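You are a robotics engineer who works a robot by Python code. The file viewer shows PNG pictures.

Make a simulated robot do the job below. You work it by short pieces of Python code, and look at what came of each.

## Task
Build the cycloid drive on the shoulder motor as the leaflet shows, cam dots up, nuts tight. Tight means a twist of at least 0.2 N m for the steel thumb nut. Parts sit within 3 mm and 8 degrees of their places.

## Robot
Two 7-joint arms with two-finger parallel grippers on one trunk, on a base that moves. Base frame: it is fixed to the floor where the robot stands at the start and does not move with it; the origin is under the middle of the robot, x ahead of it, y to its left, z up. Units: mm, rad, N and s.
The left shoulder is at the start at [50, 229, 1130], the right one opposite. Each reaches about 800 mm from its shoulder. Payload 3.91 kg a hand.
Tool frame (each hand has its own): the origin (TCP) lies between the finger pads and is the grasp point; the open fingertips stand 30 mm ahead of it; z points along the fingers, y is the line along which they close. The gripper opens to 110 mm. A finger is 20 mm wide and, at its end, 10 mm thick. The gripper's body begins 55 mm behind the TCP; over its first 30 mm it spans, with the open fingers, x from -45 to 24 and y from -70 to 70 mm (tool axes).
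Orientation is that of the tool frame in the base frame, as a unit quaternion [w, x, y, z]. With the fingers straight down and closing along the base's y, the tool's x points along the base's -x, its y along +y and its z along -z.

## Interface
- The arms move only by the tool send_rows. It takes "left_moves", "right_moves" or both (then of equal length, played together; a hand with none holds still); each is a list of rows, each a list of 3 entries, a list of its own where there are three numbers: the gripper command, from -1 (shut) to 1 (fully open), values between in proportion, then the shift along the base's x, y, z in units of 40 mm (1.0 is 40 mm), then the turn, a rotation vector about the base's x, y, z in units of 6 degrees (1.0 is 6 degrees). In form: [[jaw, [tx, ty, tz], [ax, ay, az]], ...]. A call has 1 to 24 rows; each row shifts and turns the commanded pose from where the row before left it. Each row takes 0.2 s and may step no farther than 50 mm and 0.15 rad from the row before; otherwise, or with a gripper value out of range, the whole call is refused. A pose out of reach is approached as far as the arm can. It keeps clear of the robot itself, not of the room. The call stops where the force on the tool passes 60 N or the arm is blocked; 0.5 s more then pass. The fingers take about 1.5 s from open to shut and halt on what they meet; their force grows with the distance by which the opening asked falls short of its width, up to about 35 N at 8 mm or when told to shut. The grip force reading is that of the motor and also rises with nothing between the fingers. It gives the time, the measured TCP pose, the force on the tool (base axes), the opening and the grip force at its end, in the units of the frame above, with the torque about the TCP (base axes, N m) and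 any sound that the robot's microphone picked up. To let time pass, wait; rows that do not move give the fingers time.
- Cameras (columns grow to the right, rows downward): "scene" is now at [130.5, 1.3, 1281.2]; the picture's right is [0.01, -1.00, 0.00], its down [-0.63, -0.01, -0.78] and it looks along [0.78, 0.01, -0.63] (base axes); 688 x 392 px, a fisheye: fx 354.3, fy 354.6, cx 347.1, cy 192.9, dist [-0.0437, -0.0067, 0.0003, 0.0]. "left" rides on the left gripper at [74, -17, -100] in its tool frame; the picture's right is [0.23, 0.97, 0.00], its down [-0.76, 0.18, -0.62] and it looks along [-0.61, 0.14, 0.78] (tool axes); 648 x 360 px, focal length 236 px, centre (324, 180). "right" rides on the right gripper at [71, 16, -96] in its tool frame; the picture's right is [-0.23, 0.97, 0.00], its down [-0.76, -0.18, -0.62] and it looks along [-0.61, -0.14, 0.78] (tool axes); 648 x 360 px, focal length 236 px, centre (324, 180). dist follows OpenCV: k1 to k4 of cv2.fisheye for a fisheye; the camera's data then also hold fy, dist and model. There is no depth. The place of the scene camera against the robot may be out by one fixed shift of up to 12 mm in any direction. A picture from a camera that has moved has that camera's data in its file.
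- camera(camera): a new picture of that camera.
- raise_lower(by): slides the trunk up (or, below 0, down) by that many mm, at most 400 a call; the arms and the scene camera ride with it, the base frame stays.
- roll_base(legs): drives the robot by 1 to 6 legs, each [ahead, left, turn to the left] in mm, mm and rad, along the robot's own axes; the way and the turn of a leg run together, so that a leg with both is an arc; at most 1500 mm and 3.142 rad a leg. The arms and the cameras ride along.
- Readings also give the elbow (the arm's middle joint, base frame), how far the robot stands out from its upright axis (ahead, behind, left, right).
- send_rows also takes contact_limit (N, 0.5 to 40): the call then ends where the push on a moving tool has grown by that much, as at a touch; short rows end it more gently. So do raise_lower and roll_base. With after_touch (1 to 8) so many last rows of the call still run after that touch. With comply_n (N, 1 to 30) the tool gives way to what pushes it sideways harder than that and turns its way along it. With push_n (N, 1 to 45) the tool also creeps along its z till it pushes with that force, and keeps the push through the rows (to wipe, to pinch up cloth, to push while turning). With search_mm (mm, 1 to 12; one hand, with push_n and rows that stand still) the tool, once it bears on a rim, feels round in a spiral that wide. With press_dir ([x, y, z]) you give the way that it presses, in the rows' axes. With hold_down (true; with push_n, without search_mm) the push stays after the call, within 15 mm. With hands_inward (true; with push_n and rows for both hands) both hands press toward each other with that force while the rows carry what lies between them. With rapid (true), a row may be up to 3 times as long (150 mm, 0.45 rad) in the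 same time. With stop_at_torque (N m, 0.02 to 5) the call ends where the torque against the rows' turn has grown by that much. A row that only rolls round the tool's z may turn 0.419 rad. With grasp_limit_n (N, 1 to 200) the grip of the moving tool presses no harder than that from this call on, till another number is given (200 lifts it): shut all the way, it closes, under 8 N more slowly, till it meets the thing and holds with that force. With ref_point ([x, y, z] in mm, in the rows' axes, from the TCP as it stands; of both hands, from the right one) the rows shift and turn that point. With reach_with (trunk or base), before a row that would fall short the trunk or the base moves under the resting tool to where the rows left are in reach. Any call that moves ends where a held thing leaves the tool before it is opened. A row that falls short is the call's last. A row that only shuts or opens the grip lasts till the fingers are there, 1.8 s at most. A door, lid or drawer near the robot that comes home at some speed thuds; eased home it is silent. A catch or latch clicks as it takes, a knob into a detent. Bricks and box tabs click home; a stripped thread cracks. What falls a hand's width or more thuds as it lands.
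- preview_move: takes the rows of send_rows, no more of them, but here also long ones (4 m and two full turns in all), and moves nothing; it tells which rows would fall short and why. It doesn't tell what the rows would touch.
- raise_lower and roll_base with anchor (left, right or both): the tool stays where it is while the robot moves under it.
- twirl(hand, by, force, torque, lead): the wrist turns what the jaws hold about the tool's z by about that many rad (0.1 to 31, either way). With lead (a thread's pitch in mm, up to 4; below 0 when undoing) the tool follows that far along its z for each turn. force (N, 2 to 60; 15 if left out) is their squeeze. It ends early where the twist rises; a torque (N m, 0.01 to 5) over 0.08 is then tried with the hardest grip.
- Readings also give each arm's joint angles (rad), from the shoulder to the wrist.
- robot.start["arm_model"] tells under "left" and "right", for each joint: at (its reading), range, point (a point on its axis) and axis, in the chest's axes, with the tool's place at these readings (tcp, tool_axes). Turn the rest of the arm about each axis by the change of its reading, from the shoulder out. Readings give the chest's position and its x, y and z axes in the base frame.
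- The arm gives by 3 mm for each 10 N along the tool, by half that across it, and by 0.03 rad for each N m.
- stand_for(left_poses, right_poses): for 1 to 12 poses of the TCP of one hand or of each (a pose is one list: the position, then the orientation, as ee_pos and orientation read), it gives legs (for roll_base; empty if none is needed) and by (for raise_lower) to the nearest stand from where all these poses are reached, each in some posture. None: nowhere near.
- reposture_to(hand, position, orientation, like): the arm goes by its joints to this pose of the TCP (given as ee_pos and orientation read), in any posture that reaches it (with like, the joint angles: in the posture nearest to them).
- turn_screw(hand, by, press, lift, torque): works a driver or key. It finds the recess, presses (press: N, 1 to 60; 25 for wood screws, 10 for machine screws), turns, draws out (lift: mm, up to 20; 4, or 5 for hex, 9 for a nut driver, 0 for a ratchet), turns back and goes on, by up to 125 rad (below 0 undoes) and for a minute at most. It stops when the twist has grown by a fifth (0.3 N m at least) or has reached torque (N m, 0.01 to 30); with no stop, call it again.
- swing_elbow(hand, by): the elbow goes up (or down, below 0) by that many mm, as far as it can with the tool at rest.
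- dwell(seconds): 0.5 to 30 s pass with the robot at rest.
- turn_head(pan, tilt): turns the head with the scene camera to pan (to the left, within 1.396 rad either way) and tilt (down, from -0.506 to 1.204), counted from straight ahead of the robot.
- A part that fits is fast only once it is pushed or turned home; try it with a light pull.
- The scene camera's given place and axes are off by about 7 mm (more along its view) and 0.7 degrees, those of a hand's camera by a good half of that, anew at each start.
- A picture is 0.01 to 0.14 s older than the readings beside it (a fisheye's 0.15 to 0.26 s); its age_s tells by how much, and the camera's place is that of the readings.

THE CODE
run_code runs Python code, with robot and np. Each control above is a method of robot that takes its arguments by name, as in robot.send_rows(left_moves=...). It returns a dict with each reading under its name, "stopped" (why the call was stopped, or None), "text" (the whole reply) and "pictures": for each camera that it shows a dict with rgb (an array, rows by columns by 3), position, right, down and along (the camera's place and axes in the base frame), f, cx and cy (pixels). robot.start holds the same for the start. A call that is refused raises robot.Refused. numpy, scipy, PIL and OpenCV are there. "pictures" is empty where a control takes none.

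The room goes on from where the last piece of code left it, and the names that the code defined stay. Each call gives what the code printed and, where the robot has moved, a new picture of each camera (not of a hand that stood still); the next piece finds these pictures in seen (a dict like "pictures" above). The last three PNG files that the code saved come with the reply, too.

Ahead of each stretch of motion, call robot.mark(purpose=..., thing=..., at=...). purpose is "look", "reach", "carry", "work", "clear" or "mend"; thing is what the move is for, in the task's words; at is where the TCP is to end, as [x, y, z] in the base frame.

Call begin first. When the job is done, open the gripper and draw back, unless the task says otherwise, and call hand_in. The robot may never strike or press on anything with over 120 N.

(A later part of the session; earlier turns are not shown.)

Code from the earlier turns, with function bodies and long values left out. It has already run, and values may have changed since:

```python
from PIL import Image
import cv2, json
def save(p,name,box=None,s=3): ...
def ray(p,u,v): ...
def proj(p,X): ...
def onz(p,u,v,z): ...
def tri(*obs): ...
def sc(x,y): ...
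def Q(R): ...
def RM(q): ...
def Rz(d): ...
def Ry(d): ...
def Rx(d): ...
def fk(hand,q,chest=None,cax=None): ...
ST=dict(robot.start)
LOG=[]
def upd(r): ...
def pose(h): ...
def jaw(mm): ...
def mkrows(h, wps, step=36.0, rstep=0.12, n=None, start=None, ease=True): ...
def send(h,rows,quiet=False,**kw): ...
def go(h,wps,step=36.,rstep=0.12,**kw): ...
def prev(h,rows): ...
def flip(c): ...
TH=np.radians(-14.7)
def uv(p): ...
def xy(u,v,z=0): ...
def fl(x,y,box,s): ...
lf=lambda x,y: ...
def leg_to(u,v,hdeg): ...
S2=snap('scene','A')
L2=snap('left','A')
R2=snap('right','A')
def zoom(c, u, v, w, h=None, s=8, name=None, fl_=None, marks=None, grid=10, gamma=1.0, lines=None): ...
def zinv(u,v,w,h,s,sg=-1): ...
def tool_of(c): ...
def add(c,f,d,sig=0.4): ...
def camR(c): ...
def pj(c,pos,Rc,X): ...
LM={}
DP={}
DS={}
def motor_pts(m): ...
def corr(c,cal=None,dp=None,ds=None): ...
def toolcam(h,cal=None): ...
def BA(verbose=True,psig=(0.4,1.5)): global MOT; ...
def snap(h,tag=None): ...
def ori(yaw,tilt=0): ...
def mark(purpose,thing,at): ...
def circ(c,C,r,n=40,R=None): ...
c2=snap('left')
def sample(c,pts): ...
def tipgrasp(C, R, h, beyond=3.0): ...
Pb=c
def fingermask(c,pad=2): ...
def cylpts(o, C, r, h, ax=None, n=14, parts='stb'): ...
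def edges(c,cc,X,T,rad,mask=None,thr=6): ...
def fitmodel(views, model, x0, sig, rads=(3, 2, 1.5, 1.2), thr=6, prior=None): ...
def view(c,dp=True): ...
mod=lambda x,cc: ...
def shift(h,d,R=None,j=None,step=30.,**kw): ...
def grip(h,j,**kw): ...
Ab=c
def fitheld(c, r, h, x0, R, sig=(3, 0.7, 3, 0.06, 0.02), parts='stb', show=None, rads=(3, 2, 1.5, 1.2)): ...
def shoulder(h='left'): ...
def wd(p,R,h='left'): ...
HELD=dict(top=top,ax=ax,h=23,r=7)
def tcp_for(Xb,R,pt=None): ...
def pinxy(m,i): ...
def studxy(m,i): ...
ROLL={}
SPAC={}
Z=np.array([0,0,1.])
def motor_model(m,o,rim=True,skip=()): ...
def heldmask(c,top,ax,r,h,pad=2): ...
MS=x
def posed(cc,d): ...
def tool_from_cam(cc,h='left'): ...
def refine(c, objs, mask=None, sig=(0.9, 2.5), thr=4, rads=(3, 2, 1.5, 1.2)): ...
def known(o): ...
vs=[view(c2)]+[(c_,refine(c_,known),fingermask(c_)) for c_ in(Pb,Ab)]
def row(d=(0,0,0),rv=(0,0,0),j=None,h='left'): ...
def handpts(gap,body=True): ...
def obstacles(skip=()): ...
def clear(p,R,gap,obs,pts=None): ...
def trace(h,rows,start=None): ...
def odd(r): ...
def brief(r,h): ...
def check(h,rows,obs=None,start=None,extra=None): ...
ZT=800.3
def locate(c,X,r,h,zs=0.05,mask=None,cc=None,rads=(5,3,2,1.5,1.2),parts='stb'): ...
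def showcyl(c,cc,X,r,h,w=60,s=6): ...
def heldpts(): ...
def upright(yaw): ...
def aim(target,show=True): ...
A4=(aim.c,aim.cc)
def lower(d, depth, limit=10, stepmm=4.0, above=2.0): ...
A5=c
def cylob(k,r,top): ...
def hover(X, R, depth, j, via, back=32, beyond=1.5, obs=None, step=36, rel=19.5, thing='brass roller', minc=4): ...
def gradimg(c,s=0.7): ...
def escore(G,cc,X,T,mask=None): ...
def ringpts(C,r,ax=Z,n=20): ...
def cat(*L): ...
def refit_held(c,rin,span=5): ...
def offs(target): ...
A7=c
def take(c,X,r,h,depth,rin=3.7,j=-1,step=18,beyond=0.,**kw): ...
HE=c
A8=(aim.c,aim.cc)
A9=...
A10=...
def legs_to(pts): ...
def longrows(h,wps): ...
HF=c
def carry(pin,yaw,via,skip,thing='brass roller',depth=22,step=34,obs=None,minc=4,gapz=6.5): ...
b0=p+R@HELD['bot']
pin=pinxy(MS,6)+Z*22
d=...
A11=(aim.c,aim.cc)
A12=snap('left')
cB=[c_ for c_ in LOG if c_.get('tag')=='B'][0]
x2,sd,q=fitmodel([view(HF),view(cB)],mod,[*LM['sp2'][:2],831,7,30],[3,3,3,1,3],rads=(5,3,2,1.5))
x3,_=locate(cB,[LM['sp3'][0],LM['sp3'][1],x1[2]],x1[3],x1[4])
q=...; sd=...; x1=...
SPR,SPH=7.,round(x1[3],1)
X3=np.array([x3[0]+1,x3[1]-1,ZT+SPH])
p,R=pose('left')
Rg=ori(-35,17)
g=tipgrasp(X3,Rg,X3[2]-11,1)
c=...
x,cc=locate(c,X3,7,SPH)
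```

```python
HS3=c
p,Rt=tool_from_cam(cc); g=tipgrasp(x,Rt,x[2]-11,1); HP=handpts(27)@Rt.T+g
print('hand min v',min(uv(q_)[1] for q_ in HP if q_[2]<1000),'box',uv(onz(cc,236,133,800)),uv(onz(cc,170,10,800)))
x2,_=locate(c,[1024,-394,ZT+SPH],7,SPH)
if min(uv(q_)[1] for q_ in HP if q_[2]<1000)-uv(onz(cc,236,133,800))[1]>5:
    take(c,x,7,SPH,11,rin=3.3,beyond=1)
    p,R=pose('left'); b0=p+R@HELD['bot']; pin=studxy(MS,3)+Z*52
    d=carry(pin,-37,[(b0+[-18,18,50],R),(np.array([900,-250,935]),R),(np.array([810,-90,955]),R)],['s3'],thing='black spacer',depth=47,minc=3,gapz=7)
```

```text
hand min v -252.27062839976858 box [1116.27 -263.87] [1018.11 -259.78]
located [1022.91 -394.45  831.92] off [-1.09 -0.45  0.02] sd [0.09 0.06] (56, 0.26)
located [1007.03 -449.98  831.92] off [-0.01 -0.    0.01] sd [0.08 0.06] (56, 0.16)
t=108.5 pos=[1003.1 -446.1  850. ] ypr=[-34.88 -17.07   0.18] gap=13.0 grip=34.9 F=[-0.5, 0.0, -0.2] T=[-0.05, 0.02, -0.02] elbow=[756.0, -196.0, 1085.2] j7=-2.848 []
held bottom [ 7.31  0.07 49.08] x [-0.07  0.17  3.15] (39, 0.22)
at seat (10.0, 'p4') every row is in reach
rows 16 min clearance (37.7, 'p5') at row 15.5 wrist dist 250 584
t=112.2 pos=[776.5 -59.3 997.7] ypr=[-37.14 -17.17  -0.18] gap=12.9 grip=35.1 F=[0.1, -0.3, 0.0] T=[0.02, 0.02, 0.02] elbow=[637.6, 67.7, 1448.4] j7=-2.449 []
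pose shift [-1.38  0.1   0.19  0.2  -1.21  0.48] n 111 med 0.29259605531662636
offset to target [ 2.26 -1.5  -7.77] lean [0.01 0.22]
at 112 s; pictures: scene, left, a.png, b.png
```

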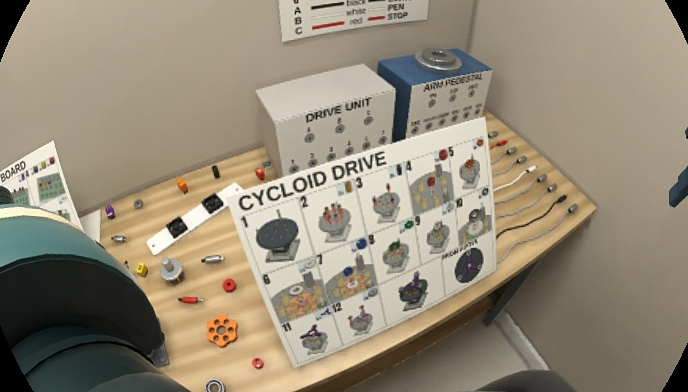

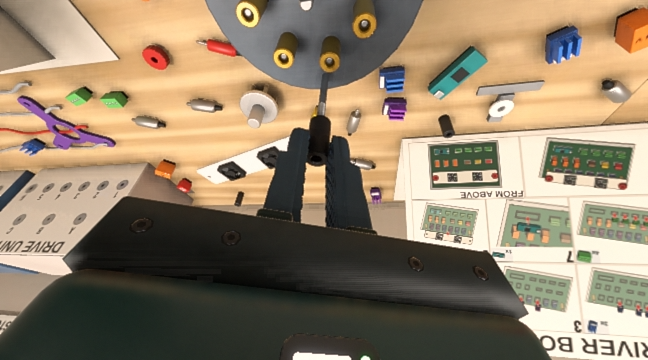

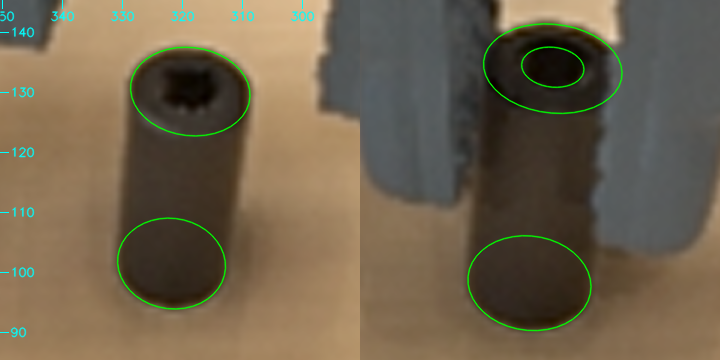

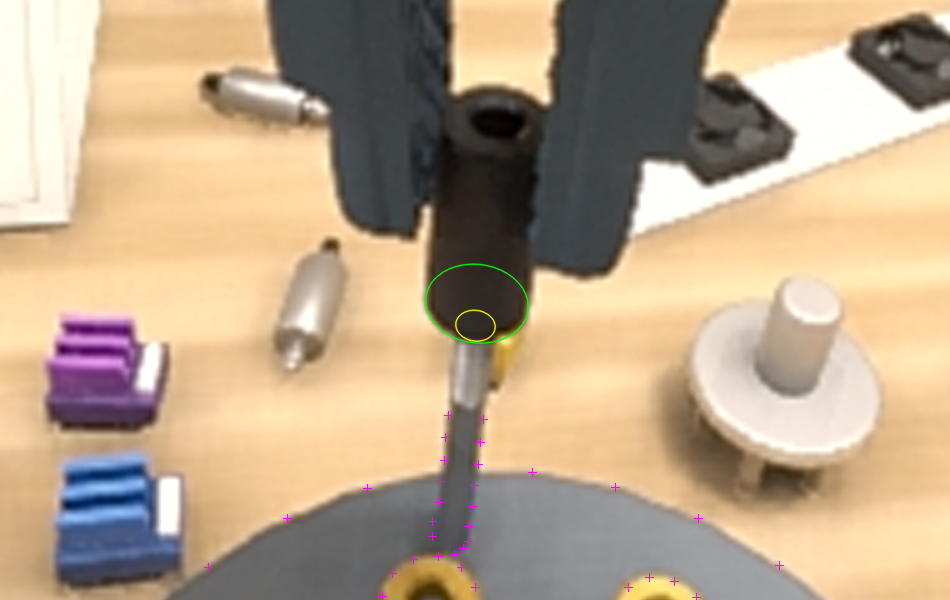

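```python
A13=(aim.c,aim.cc)
mark('work','black spacer',pose('left')[0]+d-Z*51)
dep=lower(d,50.5,stepmm=4.5)
A14=snap('left'); zoom(A14,320,125,130,90,5,'a.png',gamma=0.7,grid=0)
```

```text
t=113.4 pos=[778.7 -60.5 992. ] ypr=[-37.09 -17.05  -0.22] gap=12.9 grip=34.9 F=[-1.8, 0.2, 0.6] T=[0.0, 0.09, -0.02] elbow=[641.1, 75.9, 1443.0] j7=-2.407 ["stopped in row 3 (left hand): the force on the tool changed by as much as was asked; the commanded pose now lies on the row's line, as far along as the tool got"]
moved [ 2.2 -1.2 -5.7] depth -2.1 of 50.5
at 113 s; pictures: scene, left, a.png
```

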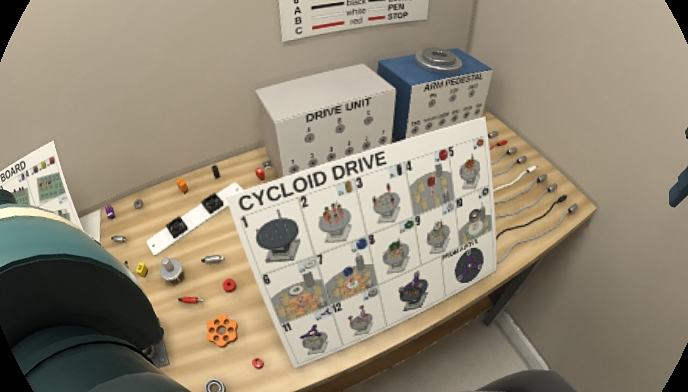

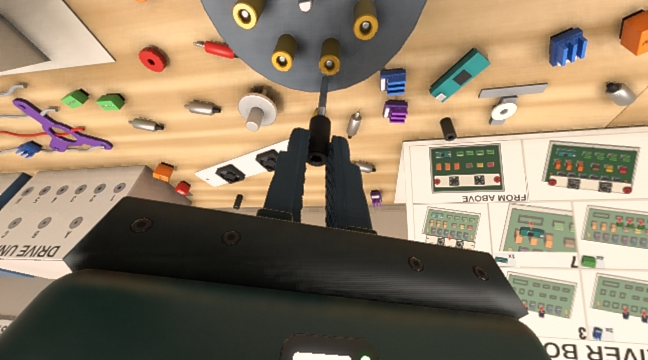

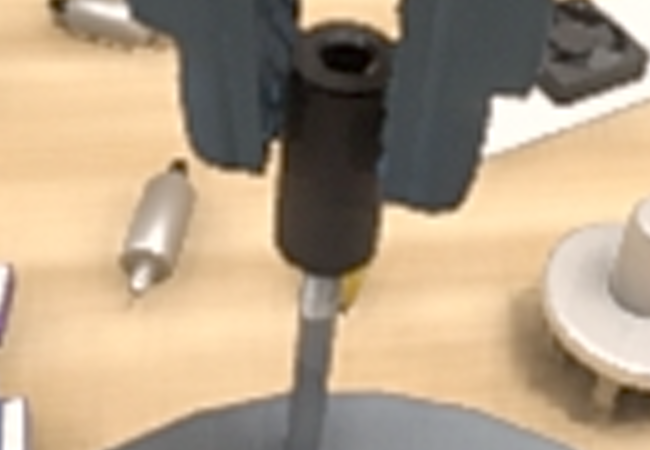

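```python
im=refit_held(A14,3.2,span=2)
d=aim(pin); tc=toolcam('left'); uvb=proj(tc,HELD['bot'])[0]
for z in(941,942,943,944): print(z,onz(aim.cc,*uvb,z)-pin)
Image.fromarray(aim.im).save('a.png')
```

```text
held bottom [ 7.05  0.03 49.16] x [0.27 0.13 3.11] (46, 0.18)
pose shift [-0.34  0.97  0.73  1.79 -1.39 -0.9 ] n 116 med 0.2998765096312484
offset to target [ 0.58 -0.34 -1.22] lean [0.17 0.11]
941 [ 1.18 -0.68 -1.03]
942 [ 0.4  -0.23 -0.03]
943 [-0.38  0.22  0.97]
944 [-1.16  0.68  1.97]
at 113 s; pictures: a.png
```

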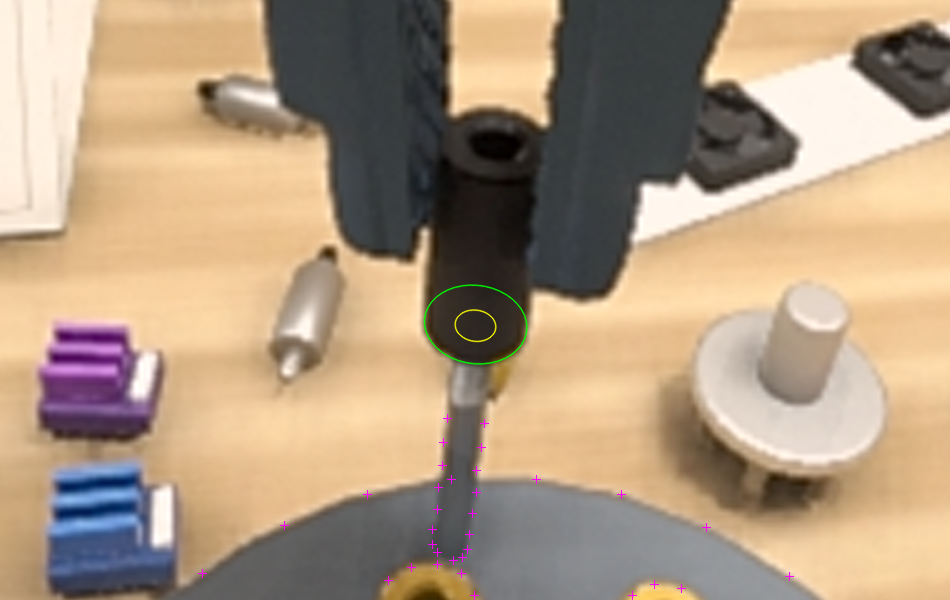

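```python
p0=pose('left')[0]
r=send('left',[row()]*2,push_n=8,search_mm=2.5,press_dir=[0,0,-1]); print('moved',pose('left')[0]-p0)
A15=snap('left'); zoom(A15,320,125,130,90,5,'a.png',gamma=0.7,grid=0)
cc=refine(A15,lambda o:motor_model(MS,o),heldmask(A15,HELD['top'],HELD['ax'],7,SPH)); p,R=tool_from_cam(cc); print(p+R@HELD['bot']-studxy(MS,3))
```

```text
t=120.9 pos=[778.  -59.8 940.7] ypr=[-37.49 -18.41   0.91] gap=12.9 grip=35.2 F=[0.5, 0.4, -0.1] T=[0.03, 0.02, 0.0] elbow=[650.5, 134.0, 1363.2] j7=-2.154 ['the left tool went since the first touch: [-1.9, 0.4, -51.1]', 'stopped in row 2 (left hand): it sank and bears again, or is held from two sides; the commanded pose is now the measured one']
moved [ -0.7   0.7 -51.3]
pose shift [ 0.9   1.54  0.72  0.28 10.5  -2.65] n 111 med 0.20829876838753758
[-0.58  0.45  0.78]
at 121 s; pictures: scene, left, a.png
```

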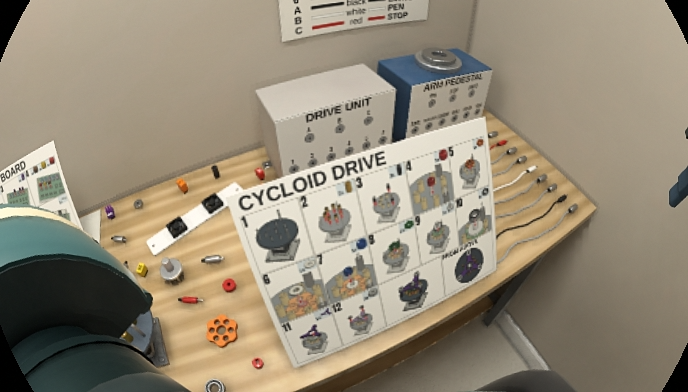

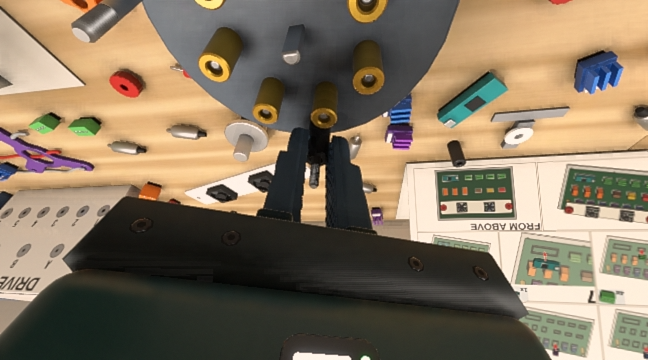

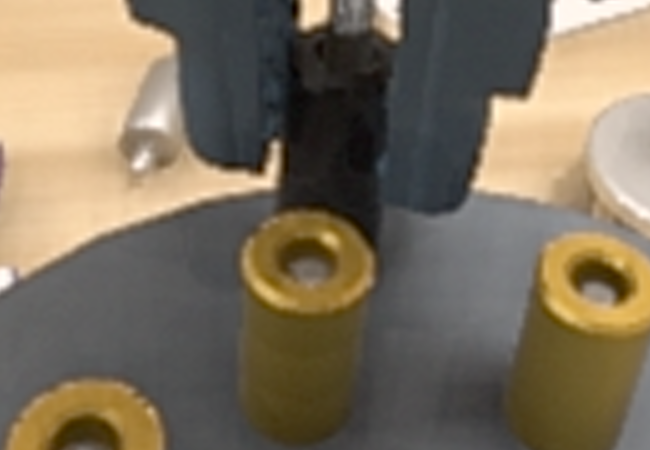

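```python
SPAC[3]=True; A15cc=cc
p,R=pose('left'); Rg=ori(-30,12); g=tipgrasp(x2,Rg,x2[2]-11,1); print(wd(g,Rg))
c=hover(x2,Rg,11,27,[(p+[0,0,45],R,None),(np.array([940,-290,965]),ori(-32,13),jaw(27)),(g-Rg[:,2]*65,Rg,None)],beyond=1,minc=1.5,thing='black spacer')
x,cc=locate(c,x2,7,SPH); Image.fromarray(showcyl(c,cc,x,7,SPH)).save('a.png')
```

```text
590
rows 14 min clearance (9.5, 's3') at row 0.0 wrist dist 252 574
at grasp (268.5, 'plate') every row is in reach
t=125.3 pos=[1012.5 -389.6  881.4] ypr=[-29.92 -12.06  -0.22] gap=27.1 grip=0.0 F=[-0.1, -0.5, -0.1] T=[-0.01, 0.0, 0.0] elbow=[780.9, -145.8, 1104.5] j7=-2.742 []
located [1022.64 -393.45  831.94] off [-0.28  1.    0.02] sd [0.08 0.06] (56, 0.19)
at 125 s; pictures: scene, left, a.png
```

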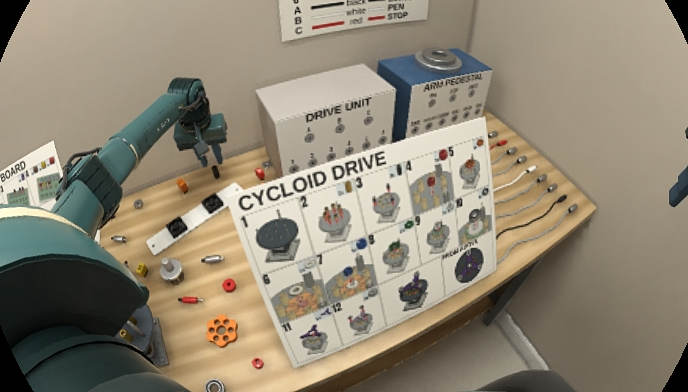

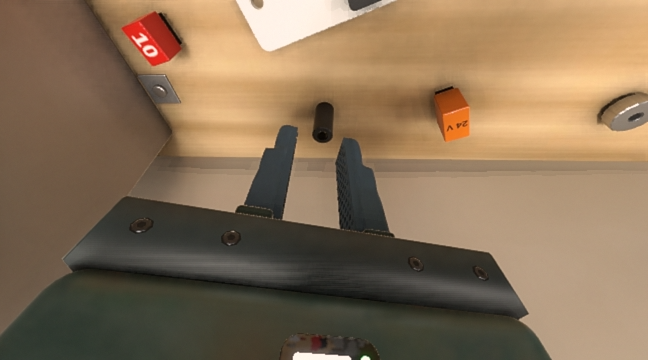

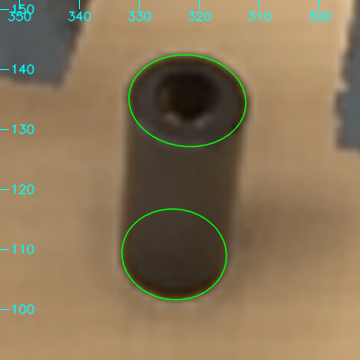

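```python
HS2=c
take(c,x,7,SPH,11,rin=3.2,beyond=0.5)
p,R=pose('left'); b0=p+R@HELD['bot']
Rw=upright(-28); W=tcp_for(xy(860,60,965),Rw)
rows=mkrows('left',[(tcp_for(b0+[-18,14,55],R),R),(W,Rw)]); print(prev('left',rows))
mark('carry','black spacer',tcp_for(studxy(MS,2),Rw))
if check('left',rows,extra=heldpts())>5:
    send('left',rows)
    legs=legs_to([(297,55,-37.5),(299,185,-25)])
    r=upd(robot.roll_base(legs=legs,anchor='left')); brief(r,'left'); STAND=3
    print(uv(ST['robot x, y, heading']),np.degrees(ST['robot x, y, heading'][2]-TH),uv(shoulder()),shoulder(),ST['left_joint angles'])
    for i in(1,2):
        print(i,[(yaw,clear(tcp_for(studxy(MS,i)+Z,upright(yaw)),upright(yaw),19,obstacles(['s%d'%i,'plate']))[0],wd(tcp_for(studxy(MS,i)+Z*59,upright(yaw)),upright(yaw))) for yaw in range(-105,31,15)])
```

```text
located [1022.62 -393.45  831.96] off [-0.02  0.01  0.02] sd [0.08 0.06] (56, 0.19)
t=127.0 pos=[1021.1 -389.5  848.9] ypr=[-29.91 -12.2   -0.31] gap=13.0 grip=34.9 F=[0.8, -0.9, 0.4] T=[-0.06, -0.03, -0.05] elbow=[771.4, -167.0, 1098.5] j7=-2.826 []
held bottom [ 4.68  0.02 50.19] x [ 1.09 -0.11  2.94] (35, 0.21)
every row is in reach
rows 11 min clearance (104.1, 's3') at row 10.5 wrist dist 312 584
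t=129.6 pos=[ 839.  -157.4 1017.8] ypr=[-27.96 -12.47   0.27] gap=12.9 grip=35.1 F=[-0.6, 0.4, -0.2] T=[0.01, -0.01, 0.01] elbow=[696.6, 78.0, 1386.2] j7=-2.292 []
t=137.8 pos=[ 840.1 -155.5 1016.6] ypr=[-27.93 -12.31  -0.02] gap=12.9 grip=34.8 F=[-0.7, 0.8, -0.3] T=[0.01, 0.01, 0.03] elbow=[780.7, 140.9, 1090.1] j7=-2.154 []
[296.77 183.41] -24.66220052548756 [441.75 370.72] [ 521.37  246.49 1224.83] [1.066, 0.326, -0.869, 1.475, -2.34, 1.871, -2.154]
1 [(-105, 1.7, 283), (-90, 4.6, 274), (-75, 7.6, 267), (-60, 7.4, 263), (-45, 4.4, 262), (-30, 1.5, 266), (-15, 0.3, 273), (0, -0.7, 282), (15, -1.3, 293), (30, -2.3, 305)]
2 [(-105, 3.7, 344), (-90, 5.4, 337), (-75, 6.2, 333), (-60, 2.3, 332), (-45, -0.3, 335), (-30, 1.1, 341), (-15, 1.7, 349), (0, 0.6, 360), (15, 0.9, 372), (30, 4.1, 384)]
at 138 s; pictures: scene, right, left, a.png
```

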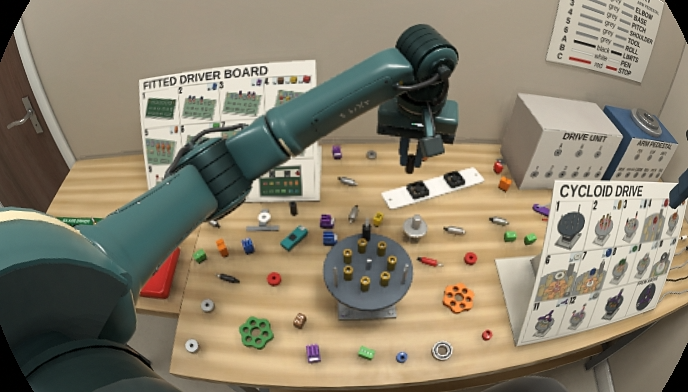

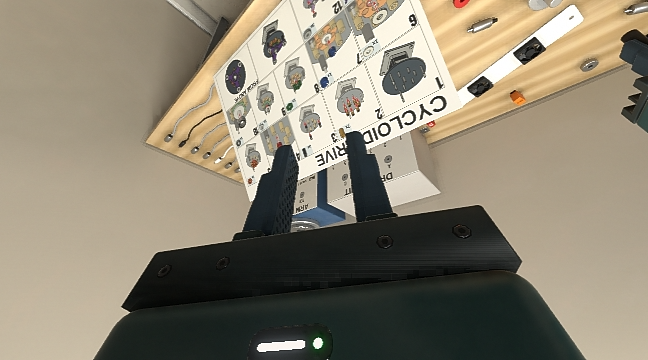

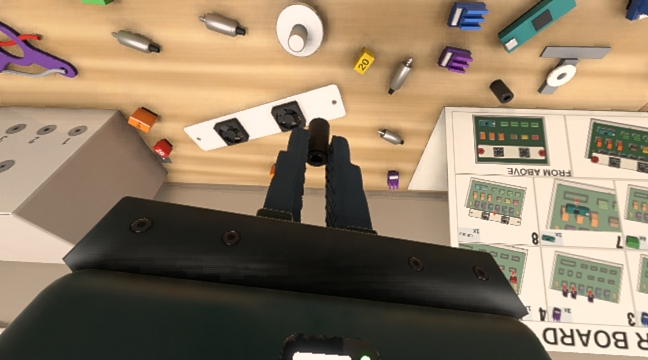

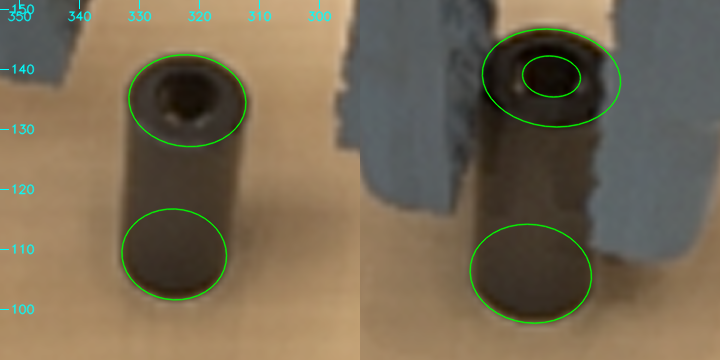

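```python
pin=studxy(MS,2)+Z*52
d=carry(pin,-78,[(np.array([720,-105,957]),upright(-72))],['s2'],thing='black spacer',depth=50,minc=3,gapz=6)
im=refit_held(aim.c,3.1,span=2); d=offs(pin); Image.fromarray(im).save('a.png')
```

```text
at seat (6.2, 'p3') every row is in reach
rows 9 min clearance (38.0, 'p2') at row 8.5 wrist dist 333 471
t=139.9 pos=[684.6 -86.6 997. ] ypr=[-78.15 -12.39  -0.14] gap=12.9 grip=34.6 F=[-0.2, 0.3, 0.6] T=[-0.03, 0.0, 0.0] elbow=[802.2, 213.2, 1096.4] j7=-2.454 []
pose shift [ 0.98  0.13 -1.46 -0.92  1.83 -4.13] n 219 med 0.26630360225835903
offset to target [ 1.19  1.16 -4.46] lean [-0.12  0.18]
held bottom [ 4.4   0.21 50.25] x [0.29 0.08 3.07] (44, 0.24)
offset [ 0.95  1.41 -4.46]
at 140 s; pictures: scene, left, b.png, a.png
```

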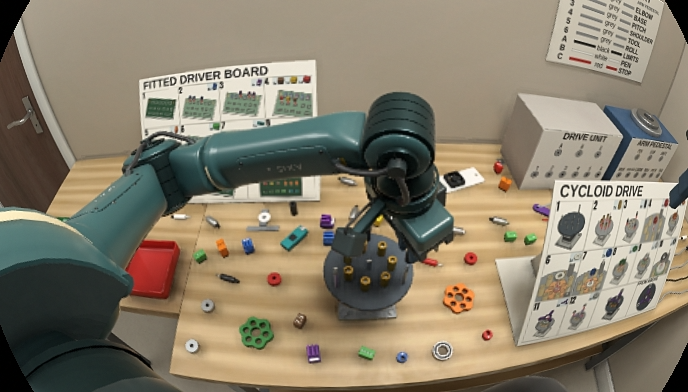

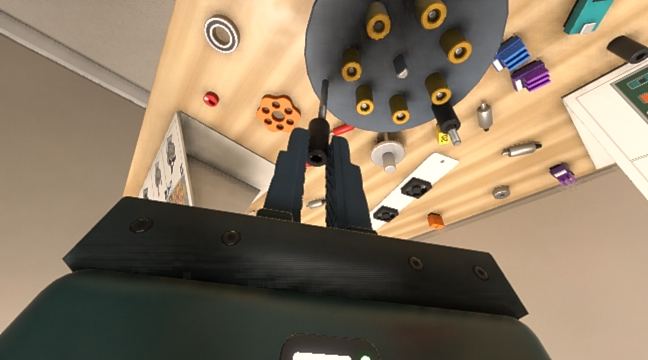

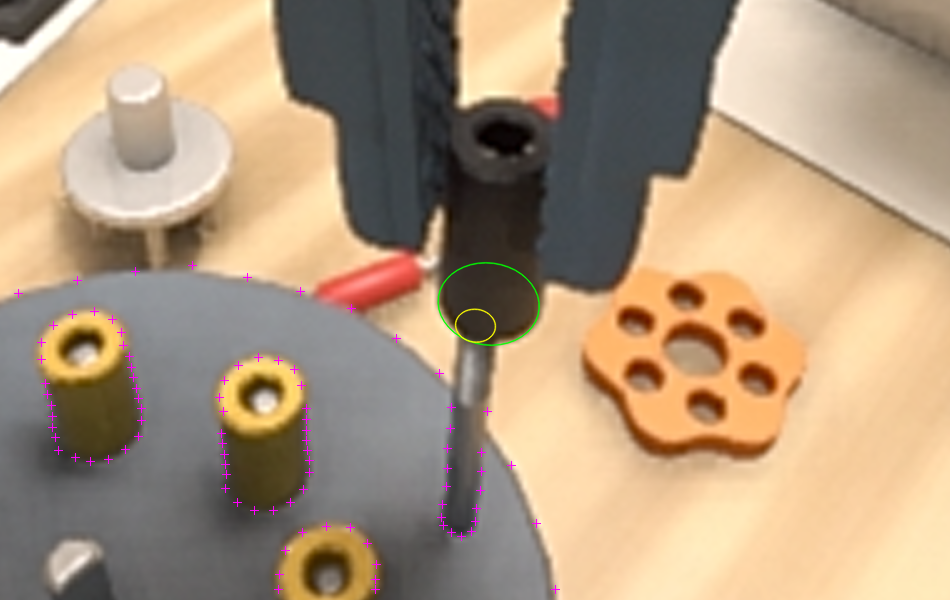

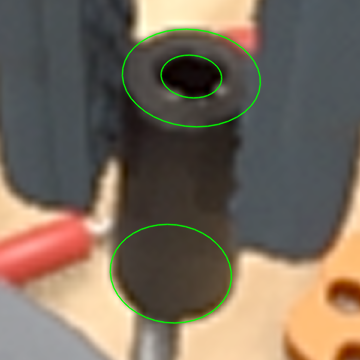

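```python
A16=(aim.c,aim.cc)
def seat(d,depth,thing,stepmm=4.5,smm=2.5,limit=10):
    mark('work',thing,pose('left')[0]+d-Z*depth); z0=pose('left')[0][2]+d[2]
    dep=lower(d,depth,stepmm=stepmm,limit=limit)
    if dep<3:
        send('left',[row()]*2,push_n=8,search_mm=smm,press_dir=[0,0,-1]); dep=z0-pose('left')[0][2]; print('depth',dep)
    return dep
dep=seat(d,50.5,'black spacer')
A17=snap('left'); zoom(A17,320,125,130,90,5,'a.png',gamma=0.7,grid=0)
cc=refine(A17,lambda o:motor_model(MS,o),heldmask(A17,HELD['top'],HELD['ax'],7,SPH)); p,R=tool_from_cam(cc); print(p+R@HELD['bot']-studxy(MS,2)); A17cc=cc
```

```text
t=142.8 pos=[683.7 -84.4 942.6] ypr=[-77.89 -12.3   -0.24] gap=12.9 grip=35.0 F=[0.4, -0.3, 0.3] T=[-0.01, -0.02, 0.0] elbow=[788.1, 229.8, 1074.1] j7=-2.496 []
moved [ -0.9   2.2 -54.4] depth 49.9 of 50.5
pose shift [ 1.13 -0.5  -0.88  1.56  3.59 -5.11] n 214 med 0.27156851250868164
[-0.37  0.77  1.76]
at 143 s; pictures: scene, left, a.png
```

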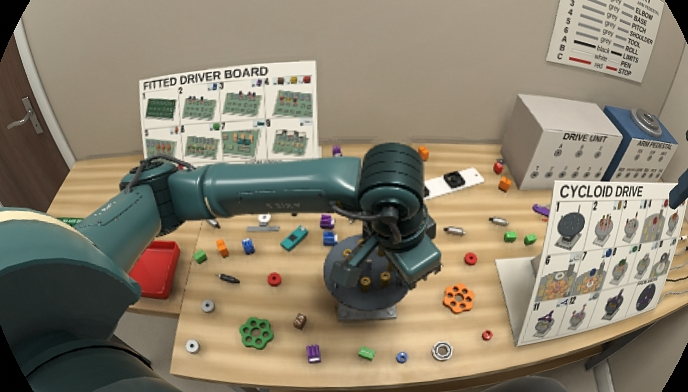

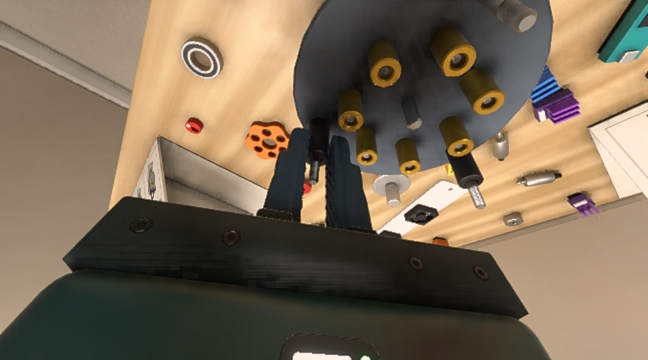

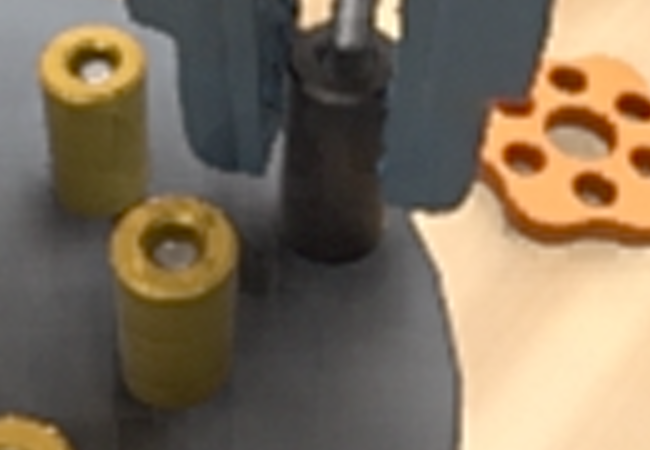

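```python
SPAC[2]=True
p,R=pose('left'); Rg=ori(-25,0); X1=np.array([954.3,35.4,ZT+SPH]); g=tipgrasp(X1,Rg,X1[2]-11)
c=hover(X1,Rg,11,27,[(p+[0,0,52],R,None),(np.array([880,5,985]),ori(-35,2),jaw(27)),(g+[-3,0,65],Rg,None)],minc=1.5,thing='black spacer')
x,cc=locate(c,X1,7,SPH); Image.fromarray(showcyl(c,cc,x,7,SPH)).save('a.png')
```

```text
rows 12 min clearance (11.6, 's2') at row 0.0 wrist dist 335 507
at grasp (90.2, 'plate') every row is in reach
t=146.5 pos=[955.3  34.2 882.5] ypr=[-25.43   0.21   0.42] gap=27.1 grip=0.1 F=[0.5, 0.0, 0.5] T=[0.01, -0.01, 0.04] elbow=[800.4, 291.3, 1098.8] j7=-2.494 []
located [953.34  35.04 831.92] off [-0.96 -0.36  0.02] sd [0.08 0.05] (56, 0.2)
at 146 s; pictures: scene, left, a.png
```

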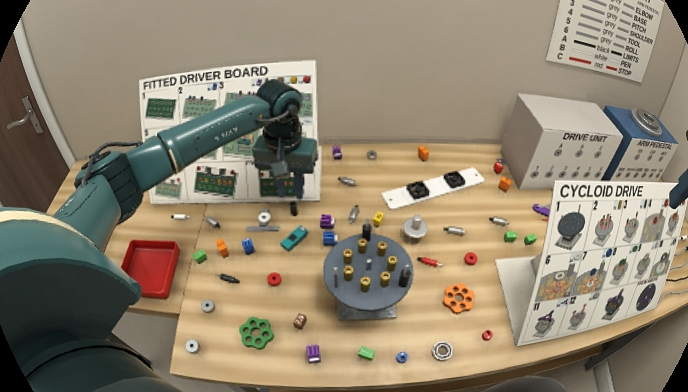

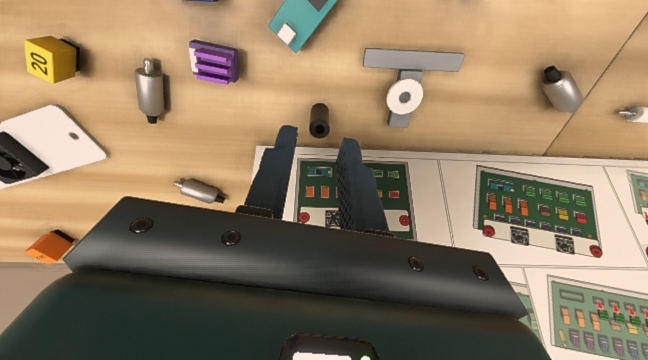

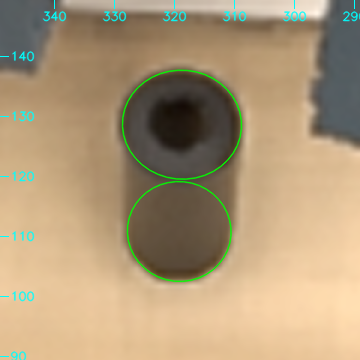

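```python
HS1=c
take(c,x,7,SPH,11,rin=3.2)
p,R=pose('left'); b0=p+R@HELD['bot']; pin=studxy(MS,1)+Z*52
d=carry(pin,-62,[(b0+[-16,2,60],R),(np.array([800,25,945]),upright(-50)),(np.array([735,12,955]),upright(-60))],['s1'],thing='black spacer',depth=50,minc=3,gapz=6)
im=refit_held(aim.c,3.1,span=2); d=offs(pin)
```

```text
located [953.33  35.04 831.93] off [-0.01  0.    0.02] sd [0.08 0.05] (56, 0.2)
t=148.1 pos=[954.6  36.4 850.7] ypr=[-25.43   0.19   0.31] gap=13.1 grip=35.6 F=[0.3, 0.0, 0.8] T=[0.0, 0.01, 0.01] elbow=[795.6, 282.4, 1084.0] j7=-2.52 []
held bottom [ 0.01  0.37 50.8 ] x [0.54 0.55 3.78] (43, 0.24)
at seat (8.0, 'p7') every row is in reach
rows 11 min clearance (36.2, 'p7') at row 10.5 wrist dist 308 512
t=150.7 pos=[712.2   5.4 999.3] ypr=[-61.85   0.35  -0.08] gap=13.0 grip=34.9 F=[-0.6, -0.2, -0.3] T=[0.01, 0.01, 0.02] elbow=[812.2, 283.3, 1127.2] j7=-2.231 []
pose shift [ 0.46  0.15 -2.62  0.12  0.35 -0.95] n 132 med 0.29299890414660434
offset to target [ 0.76  1.49 -4.75] lean [0.36 0.09]
held bottom [-0.08  0.38 50.8 ] x [0.09 0.56 3.75] (45, 0.26)
offset [ 0.7   1.56 -4.75]
at 151 s; pictures: scene, left, a.png, b.png
```

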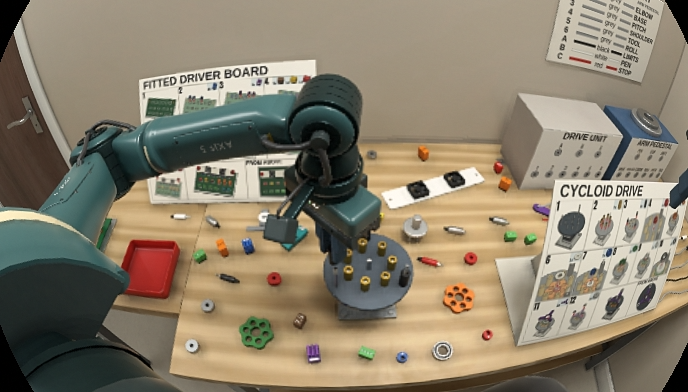

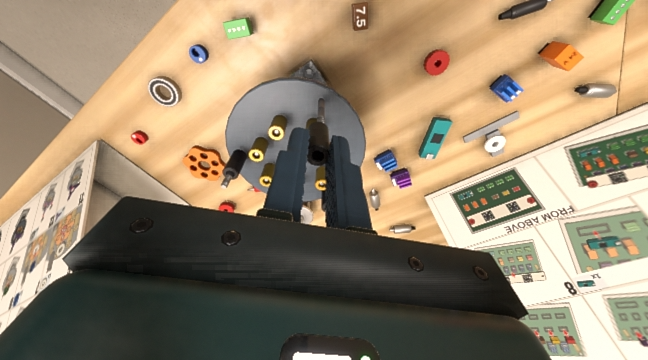

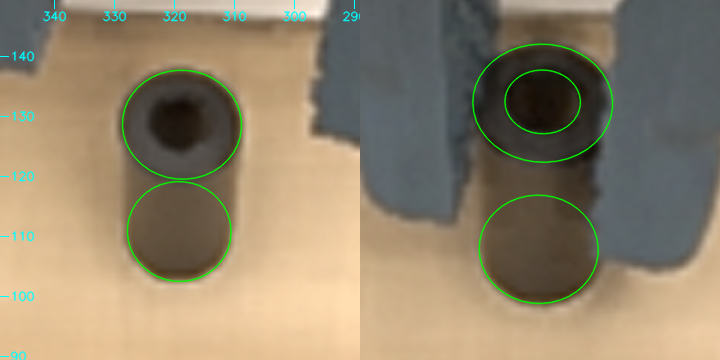

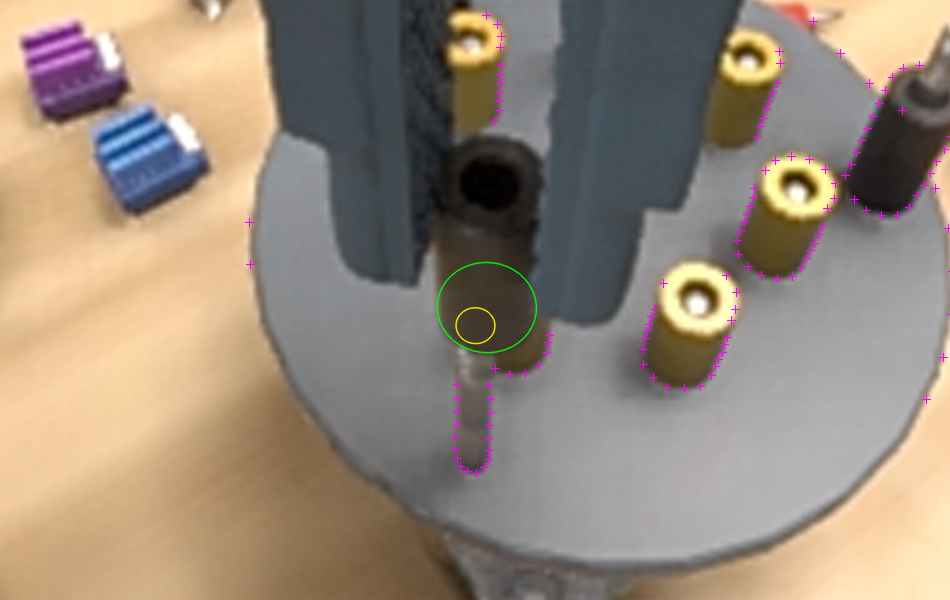

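```python
A18=(aim.c,aim.cc)
dep=seat(d,50.5,'black spacer')
A19=snap('left')
cc=refine(A19,lambda o:motor_model(MS,o),heldmask(A19,HELD['top'],HELD['ax'],7,SPH)); p,R=tool_from_cam(cc); print(p+R@HELD['bot']-studxy(MS,1)); A19cc=cc
def topview(c,cc,C,half,s=12,gamma=0.8,lines=(),marks=()):
    # picture mapped onto the horizontal plane through C; up = +x, left = +y
    n_=int(2*half*s); g_=(np.arange(n_)-n_/2+.5)/s; yy,xx=np.meshgrid(-g_,-g_)
    q=proj(cc,np.stack([C[0]+xx.ravel(),C[1]+yy.ravel(),np.full(n_*n_,C[2])],1)).astype(np.float32).reshape(n_,n_,2)
    src=(255*(c['rgb']/255.)**gamma).astype(np.uint8); im=cv2.remap(src,q[...,0],q[...,1],cv2.INTER_CUBIC)
    tx=lambda X:np.stack([n_/2-.5-(X[:,1]-C[1])*s,n_/2-.5-(X[:,0]-C[0])*s],1)
    for ln in lines:
        col=(0,255,0)
        if isinstance(ln,tuple): ln,col=ln
        cv2.polylines(im,[np.round(tx(np.array(ln))*16).astype(np.int32)],False,col,1,cv2.LINE_AA,4)
    for m in marks: cv2.drawMarker(im,tuple(int(round(a)) for a in tx(np.array([m]))[0]),(255,0,255),cv2.MARKER_CROSS,9,1)
    return im
def rv(c,roll=None):
    m=fingermask(c); m[100:175,300:340]=1
    return refine(c,lambda o:motor_model(MS,o),m,rads=(4,3,2,1.5,1.2),sig=(1.3,2.5))
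def withstate(rolls,spacs,fn):
    a,b=dict(ROLL),dict(SPAC); ROLL.clear(); SPAC.clear(); ROLL.update({i:1 for i in rolls}); SPAC.update({i:1 for i in spacs})
    try: return fn()
    finally: ROLL.clear(); SPAC.clear(); ROLL.update(a); SPAC.update(b)
SV=[(A5,withstate([1,4],[],lambda:rv(A5))),A4,(A7,withstate([1,4,3],[],lambda:rv(A7))),A8,(A9,withstate([1,4,3,5],[],lambda:rv(A9))),(A10,withstate([1,4,3,5,7,2],[],lambda:rv(A10))),A11,(A15,A15cc),(A17,A17cc),A16]
C=np.array([MS[0],MS[1],MS[2]+24])
ims=[topview(c_,k,C,10,14,marks=[C]) for c_,k in SV]
Image.fromarray(np.vstack([np.hstack(ims[:5]),np.hstack(ims[5:])])).save('a.png')
```

```text
t=153.7 pos=[712.3   6.6 942. ] ypr=[-61.75   0.35  -0.08] gap=13.0 grip=35.3 F=[-0.1, 0.2, -0.5] T=[0.01, -0.03, 0.01] elbow=[801.3, 295.2, 1107.0] j7=-2.278 []
moved [  0.1   1.2 -57.3] depth 52.5 of 50.5
pose shift [-0.35 -1.4  -1.32  0.34  1.26 -0.27] n 78 med 0.1802898030038035
[ 0.04 -0.18 -0.2 ]
pose shift [-0.36 -0.36  0.66  1.35  0.34 -2.  ] n 156 med 0.3123191438107881
pose shift [ 0.85 -0.63  0.41  0.6  -1.43  0.3 ] n 159 med 0.20903946652622268
pose shift [ 0.54 -0.08  0.19  0.9   7.04 -0.61] n 152 med 0.3210359396433153
pose shift [-0.79  0.67 -2.12  0.03 -7.99 -3.66] n 151 med 0.3320438371259154
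at 154 s; pictures: scene, left, a.png
```

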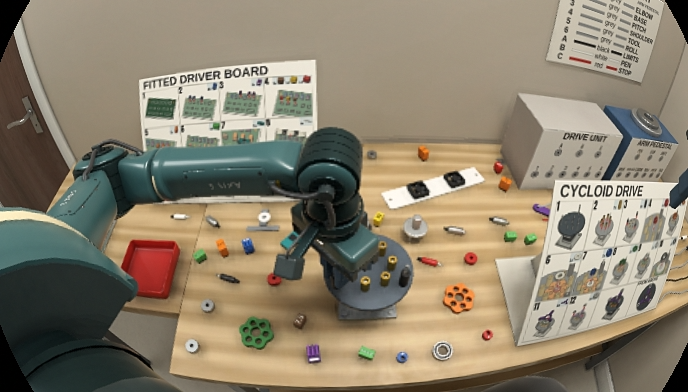

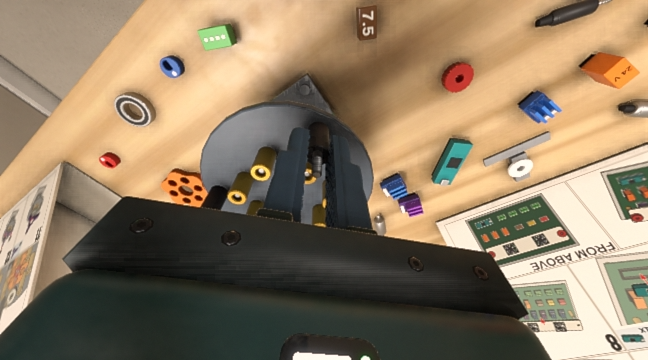

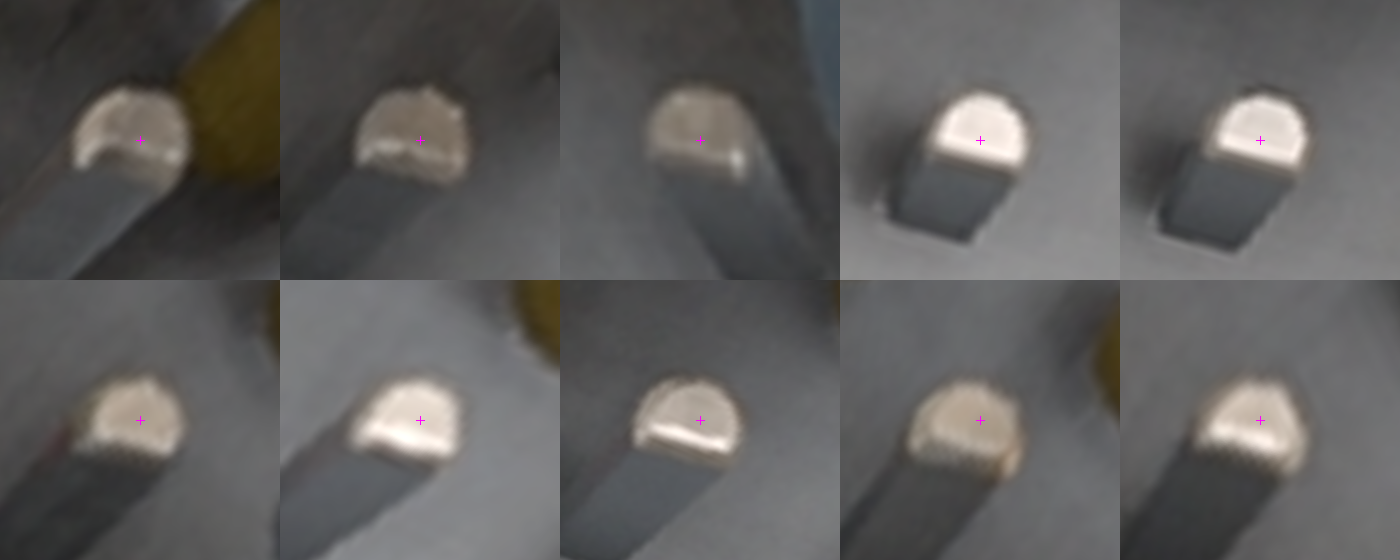

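```python
SPAC[1]=True
def cv_(c): return corr(c,dp=DP.get(c['id']),ds=DS.get(c['stand']))
Xb0=onz(cv_(c2),*zinv(330,150,300,190,5)(1300,326),810); print(Xb0)
vsb=[(c_,cv_(c_),fingermask(c_)) for c_ in(c2,)]+[(Pb,vs[1][1],fingermask(Pb)),(Ab,vs[2][1],fingermask(Ab)),(A19,A19cc,fingermask(A19)),(A18[0],A18[1],fingermask(A18[0]))]
xB,sd,q=fitmodel(vsb,mod,[*Xb0,9,10],[3,3,3,2,3],rads=(5,3,2,1.5)); print('blue',xB,sd,q)
Xr0=onz(A17cc,194,126,810); print(Xr0)
vsr=[(A17,A17cc,fingermask(A17)),(A16[0],A16[1],fingermask(A16[0])),(A19,A19cc,fingermask(A19)),(A18[0],A18[1],fingermask(A18[0])),(A10,SV[5][1],fingermask(A10)),view(L2)]
xR,sd,q=fitmodel(vsr,mod,[*Xr0,9,10],[3,3,3,2,3],rads=(5,3,2,1.5)); print('red',xR,sd,q,uv(xR))
r1=[topview(c_,k,xB[:3],14,10,marks=[xB[:3]]) for c_,k,m in vsb]; r2=[topview(c_,k,xR[:3],14,10,marks=[xR[:3]]) for c_,k,m in vsr[:3]+vsr[4:]]
Image.fromarray(np.vstack([np.hstack(r1),np.hstack(r2)])).save('a.png')
```

```text
[593.25 -65.83 810.  ]
blue [593.61 -67.34 809.12   8.8    8.87] [0.02 0.06 0.1  0.02 0.11] (271, 0.26)
[ 575.69 -218.72  810.  ]
red [ 574.19 -226.77  804.42    8.75    8.51] [0.11 0.32 0.37 0.04 0.19] (283, 0.22) [612.94 -73.64]
at 154 s; pictures: a.png
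```

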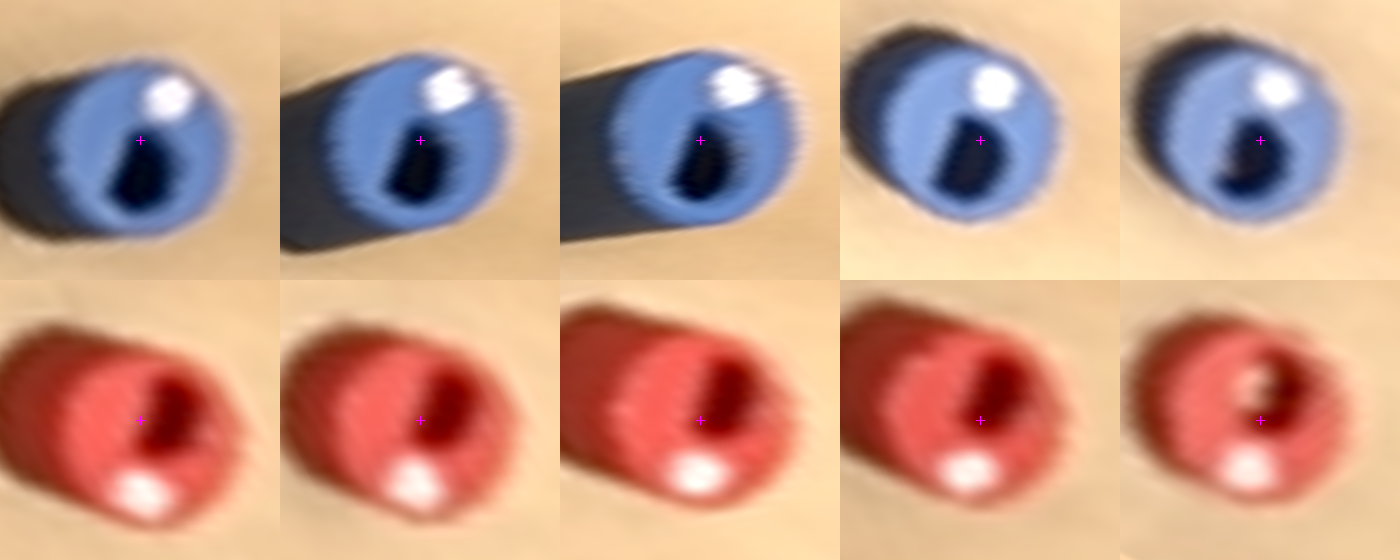

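```python
a=zoom(A17,165,145,90,70,7,gamma=.9); b_=zoom(A16[0],185,125,90,70,7,gamma=.9); Image.fromarray(np.hstack([a,b_])).save('a.png')
for cc_,q_ in((A17cc,(160,137)),(A16[1],(178.5,111)),(A19cc,(66,162)),(A18[1],(97,141))): print(uv(onz(cc_,*q_,801)))
xR,sd,q=fitmodel(vsr,lambda x,k:cylpts(k['position'],x,8.8,8.9),[575,-222,809.2],[3,3,.05],rads=(5,3,2,1.5)); print(xR,uv(xR),q)
cS2=view(S2)[1]; print('TL',tri((view(R2)[1],*fl(485,182,(0,100),2.4)),(cS2,1378/2.3,303/2.3)), uv(tri((view(R2)[1],*fl(485,182,(0,100),2.4)),(cS2,1378/2.3,303/2.3))[0]))
print('BL scene',uv(onz(cS2,1287/2.3,738/2.3,801)),'foot',uv(onz(cS2,1216/2.3,529/2.3,801)))
```

```text
[ 583.14 -124.63]
[ 583.03 -125.34]
[ 584.92 -121.02]
[ 583.02 -128.65]
[ 574.18 -226.77  804.69] [612.93 -73.64] (289, 0.24)
TL (array([ 672.14, -310.16, 1064.06]), [0.5, 0.5]) [ 728.85 -129.45]
BL scene [ 582.63 -127.6 ] foot [ 773.09 -131.67]
at 154 s; pictures: a.png
```

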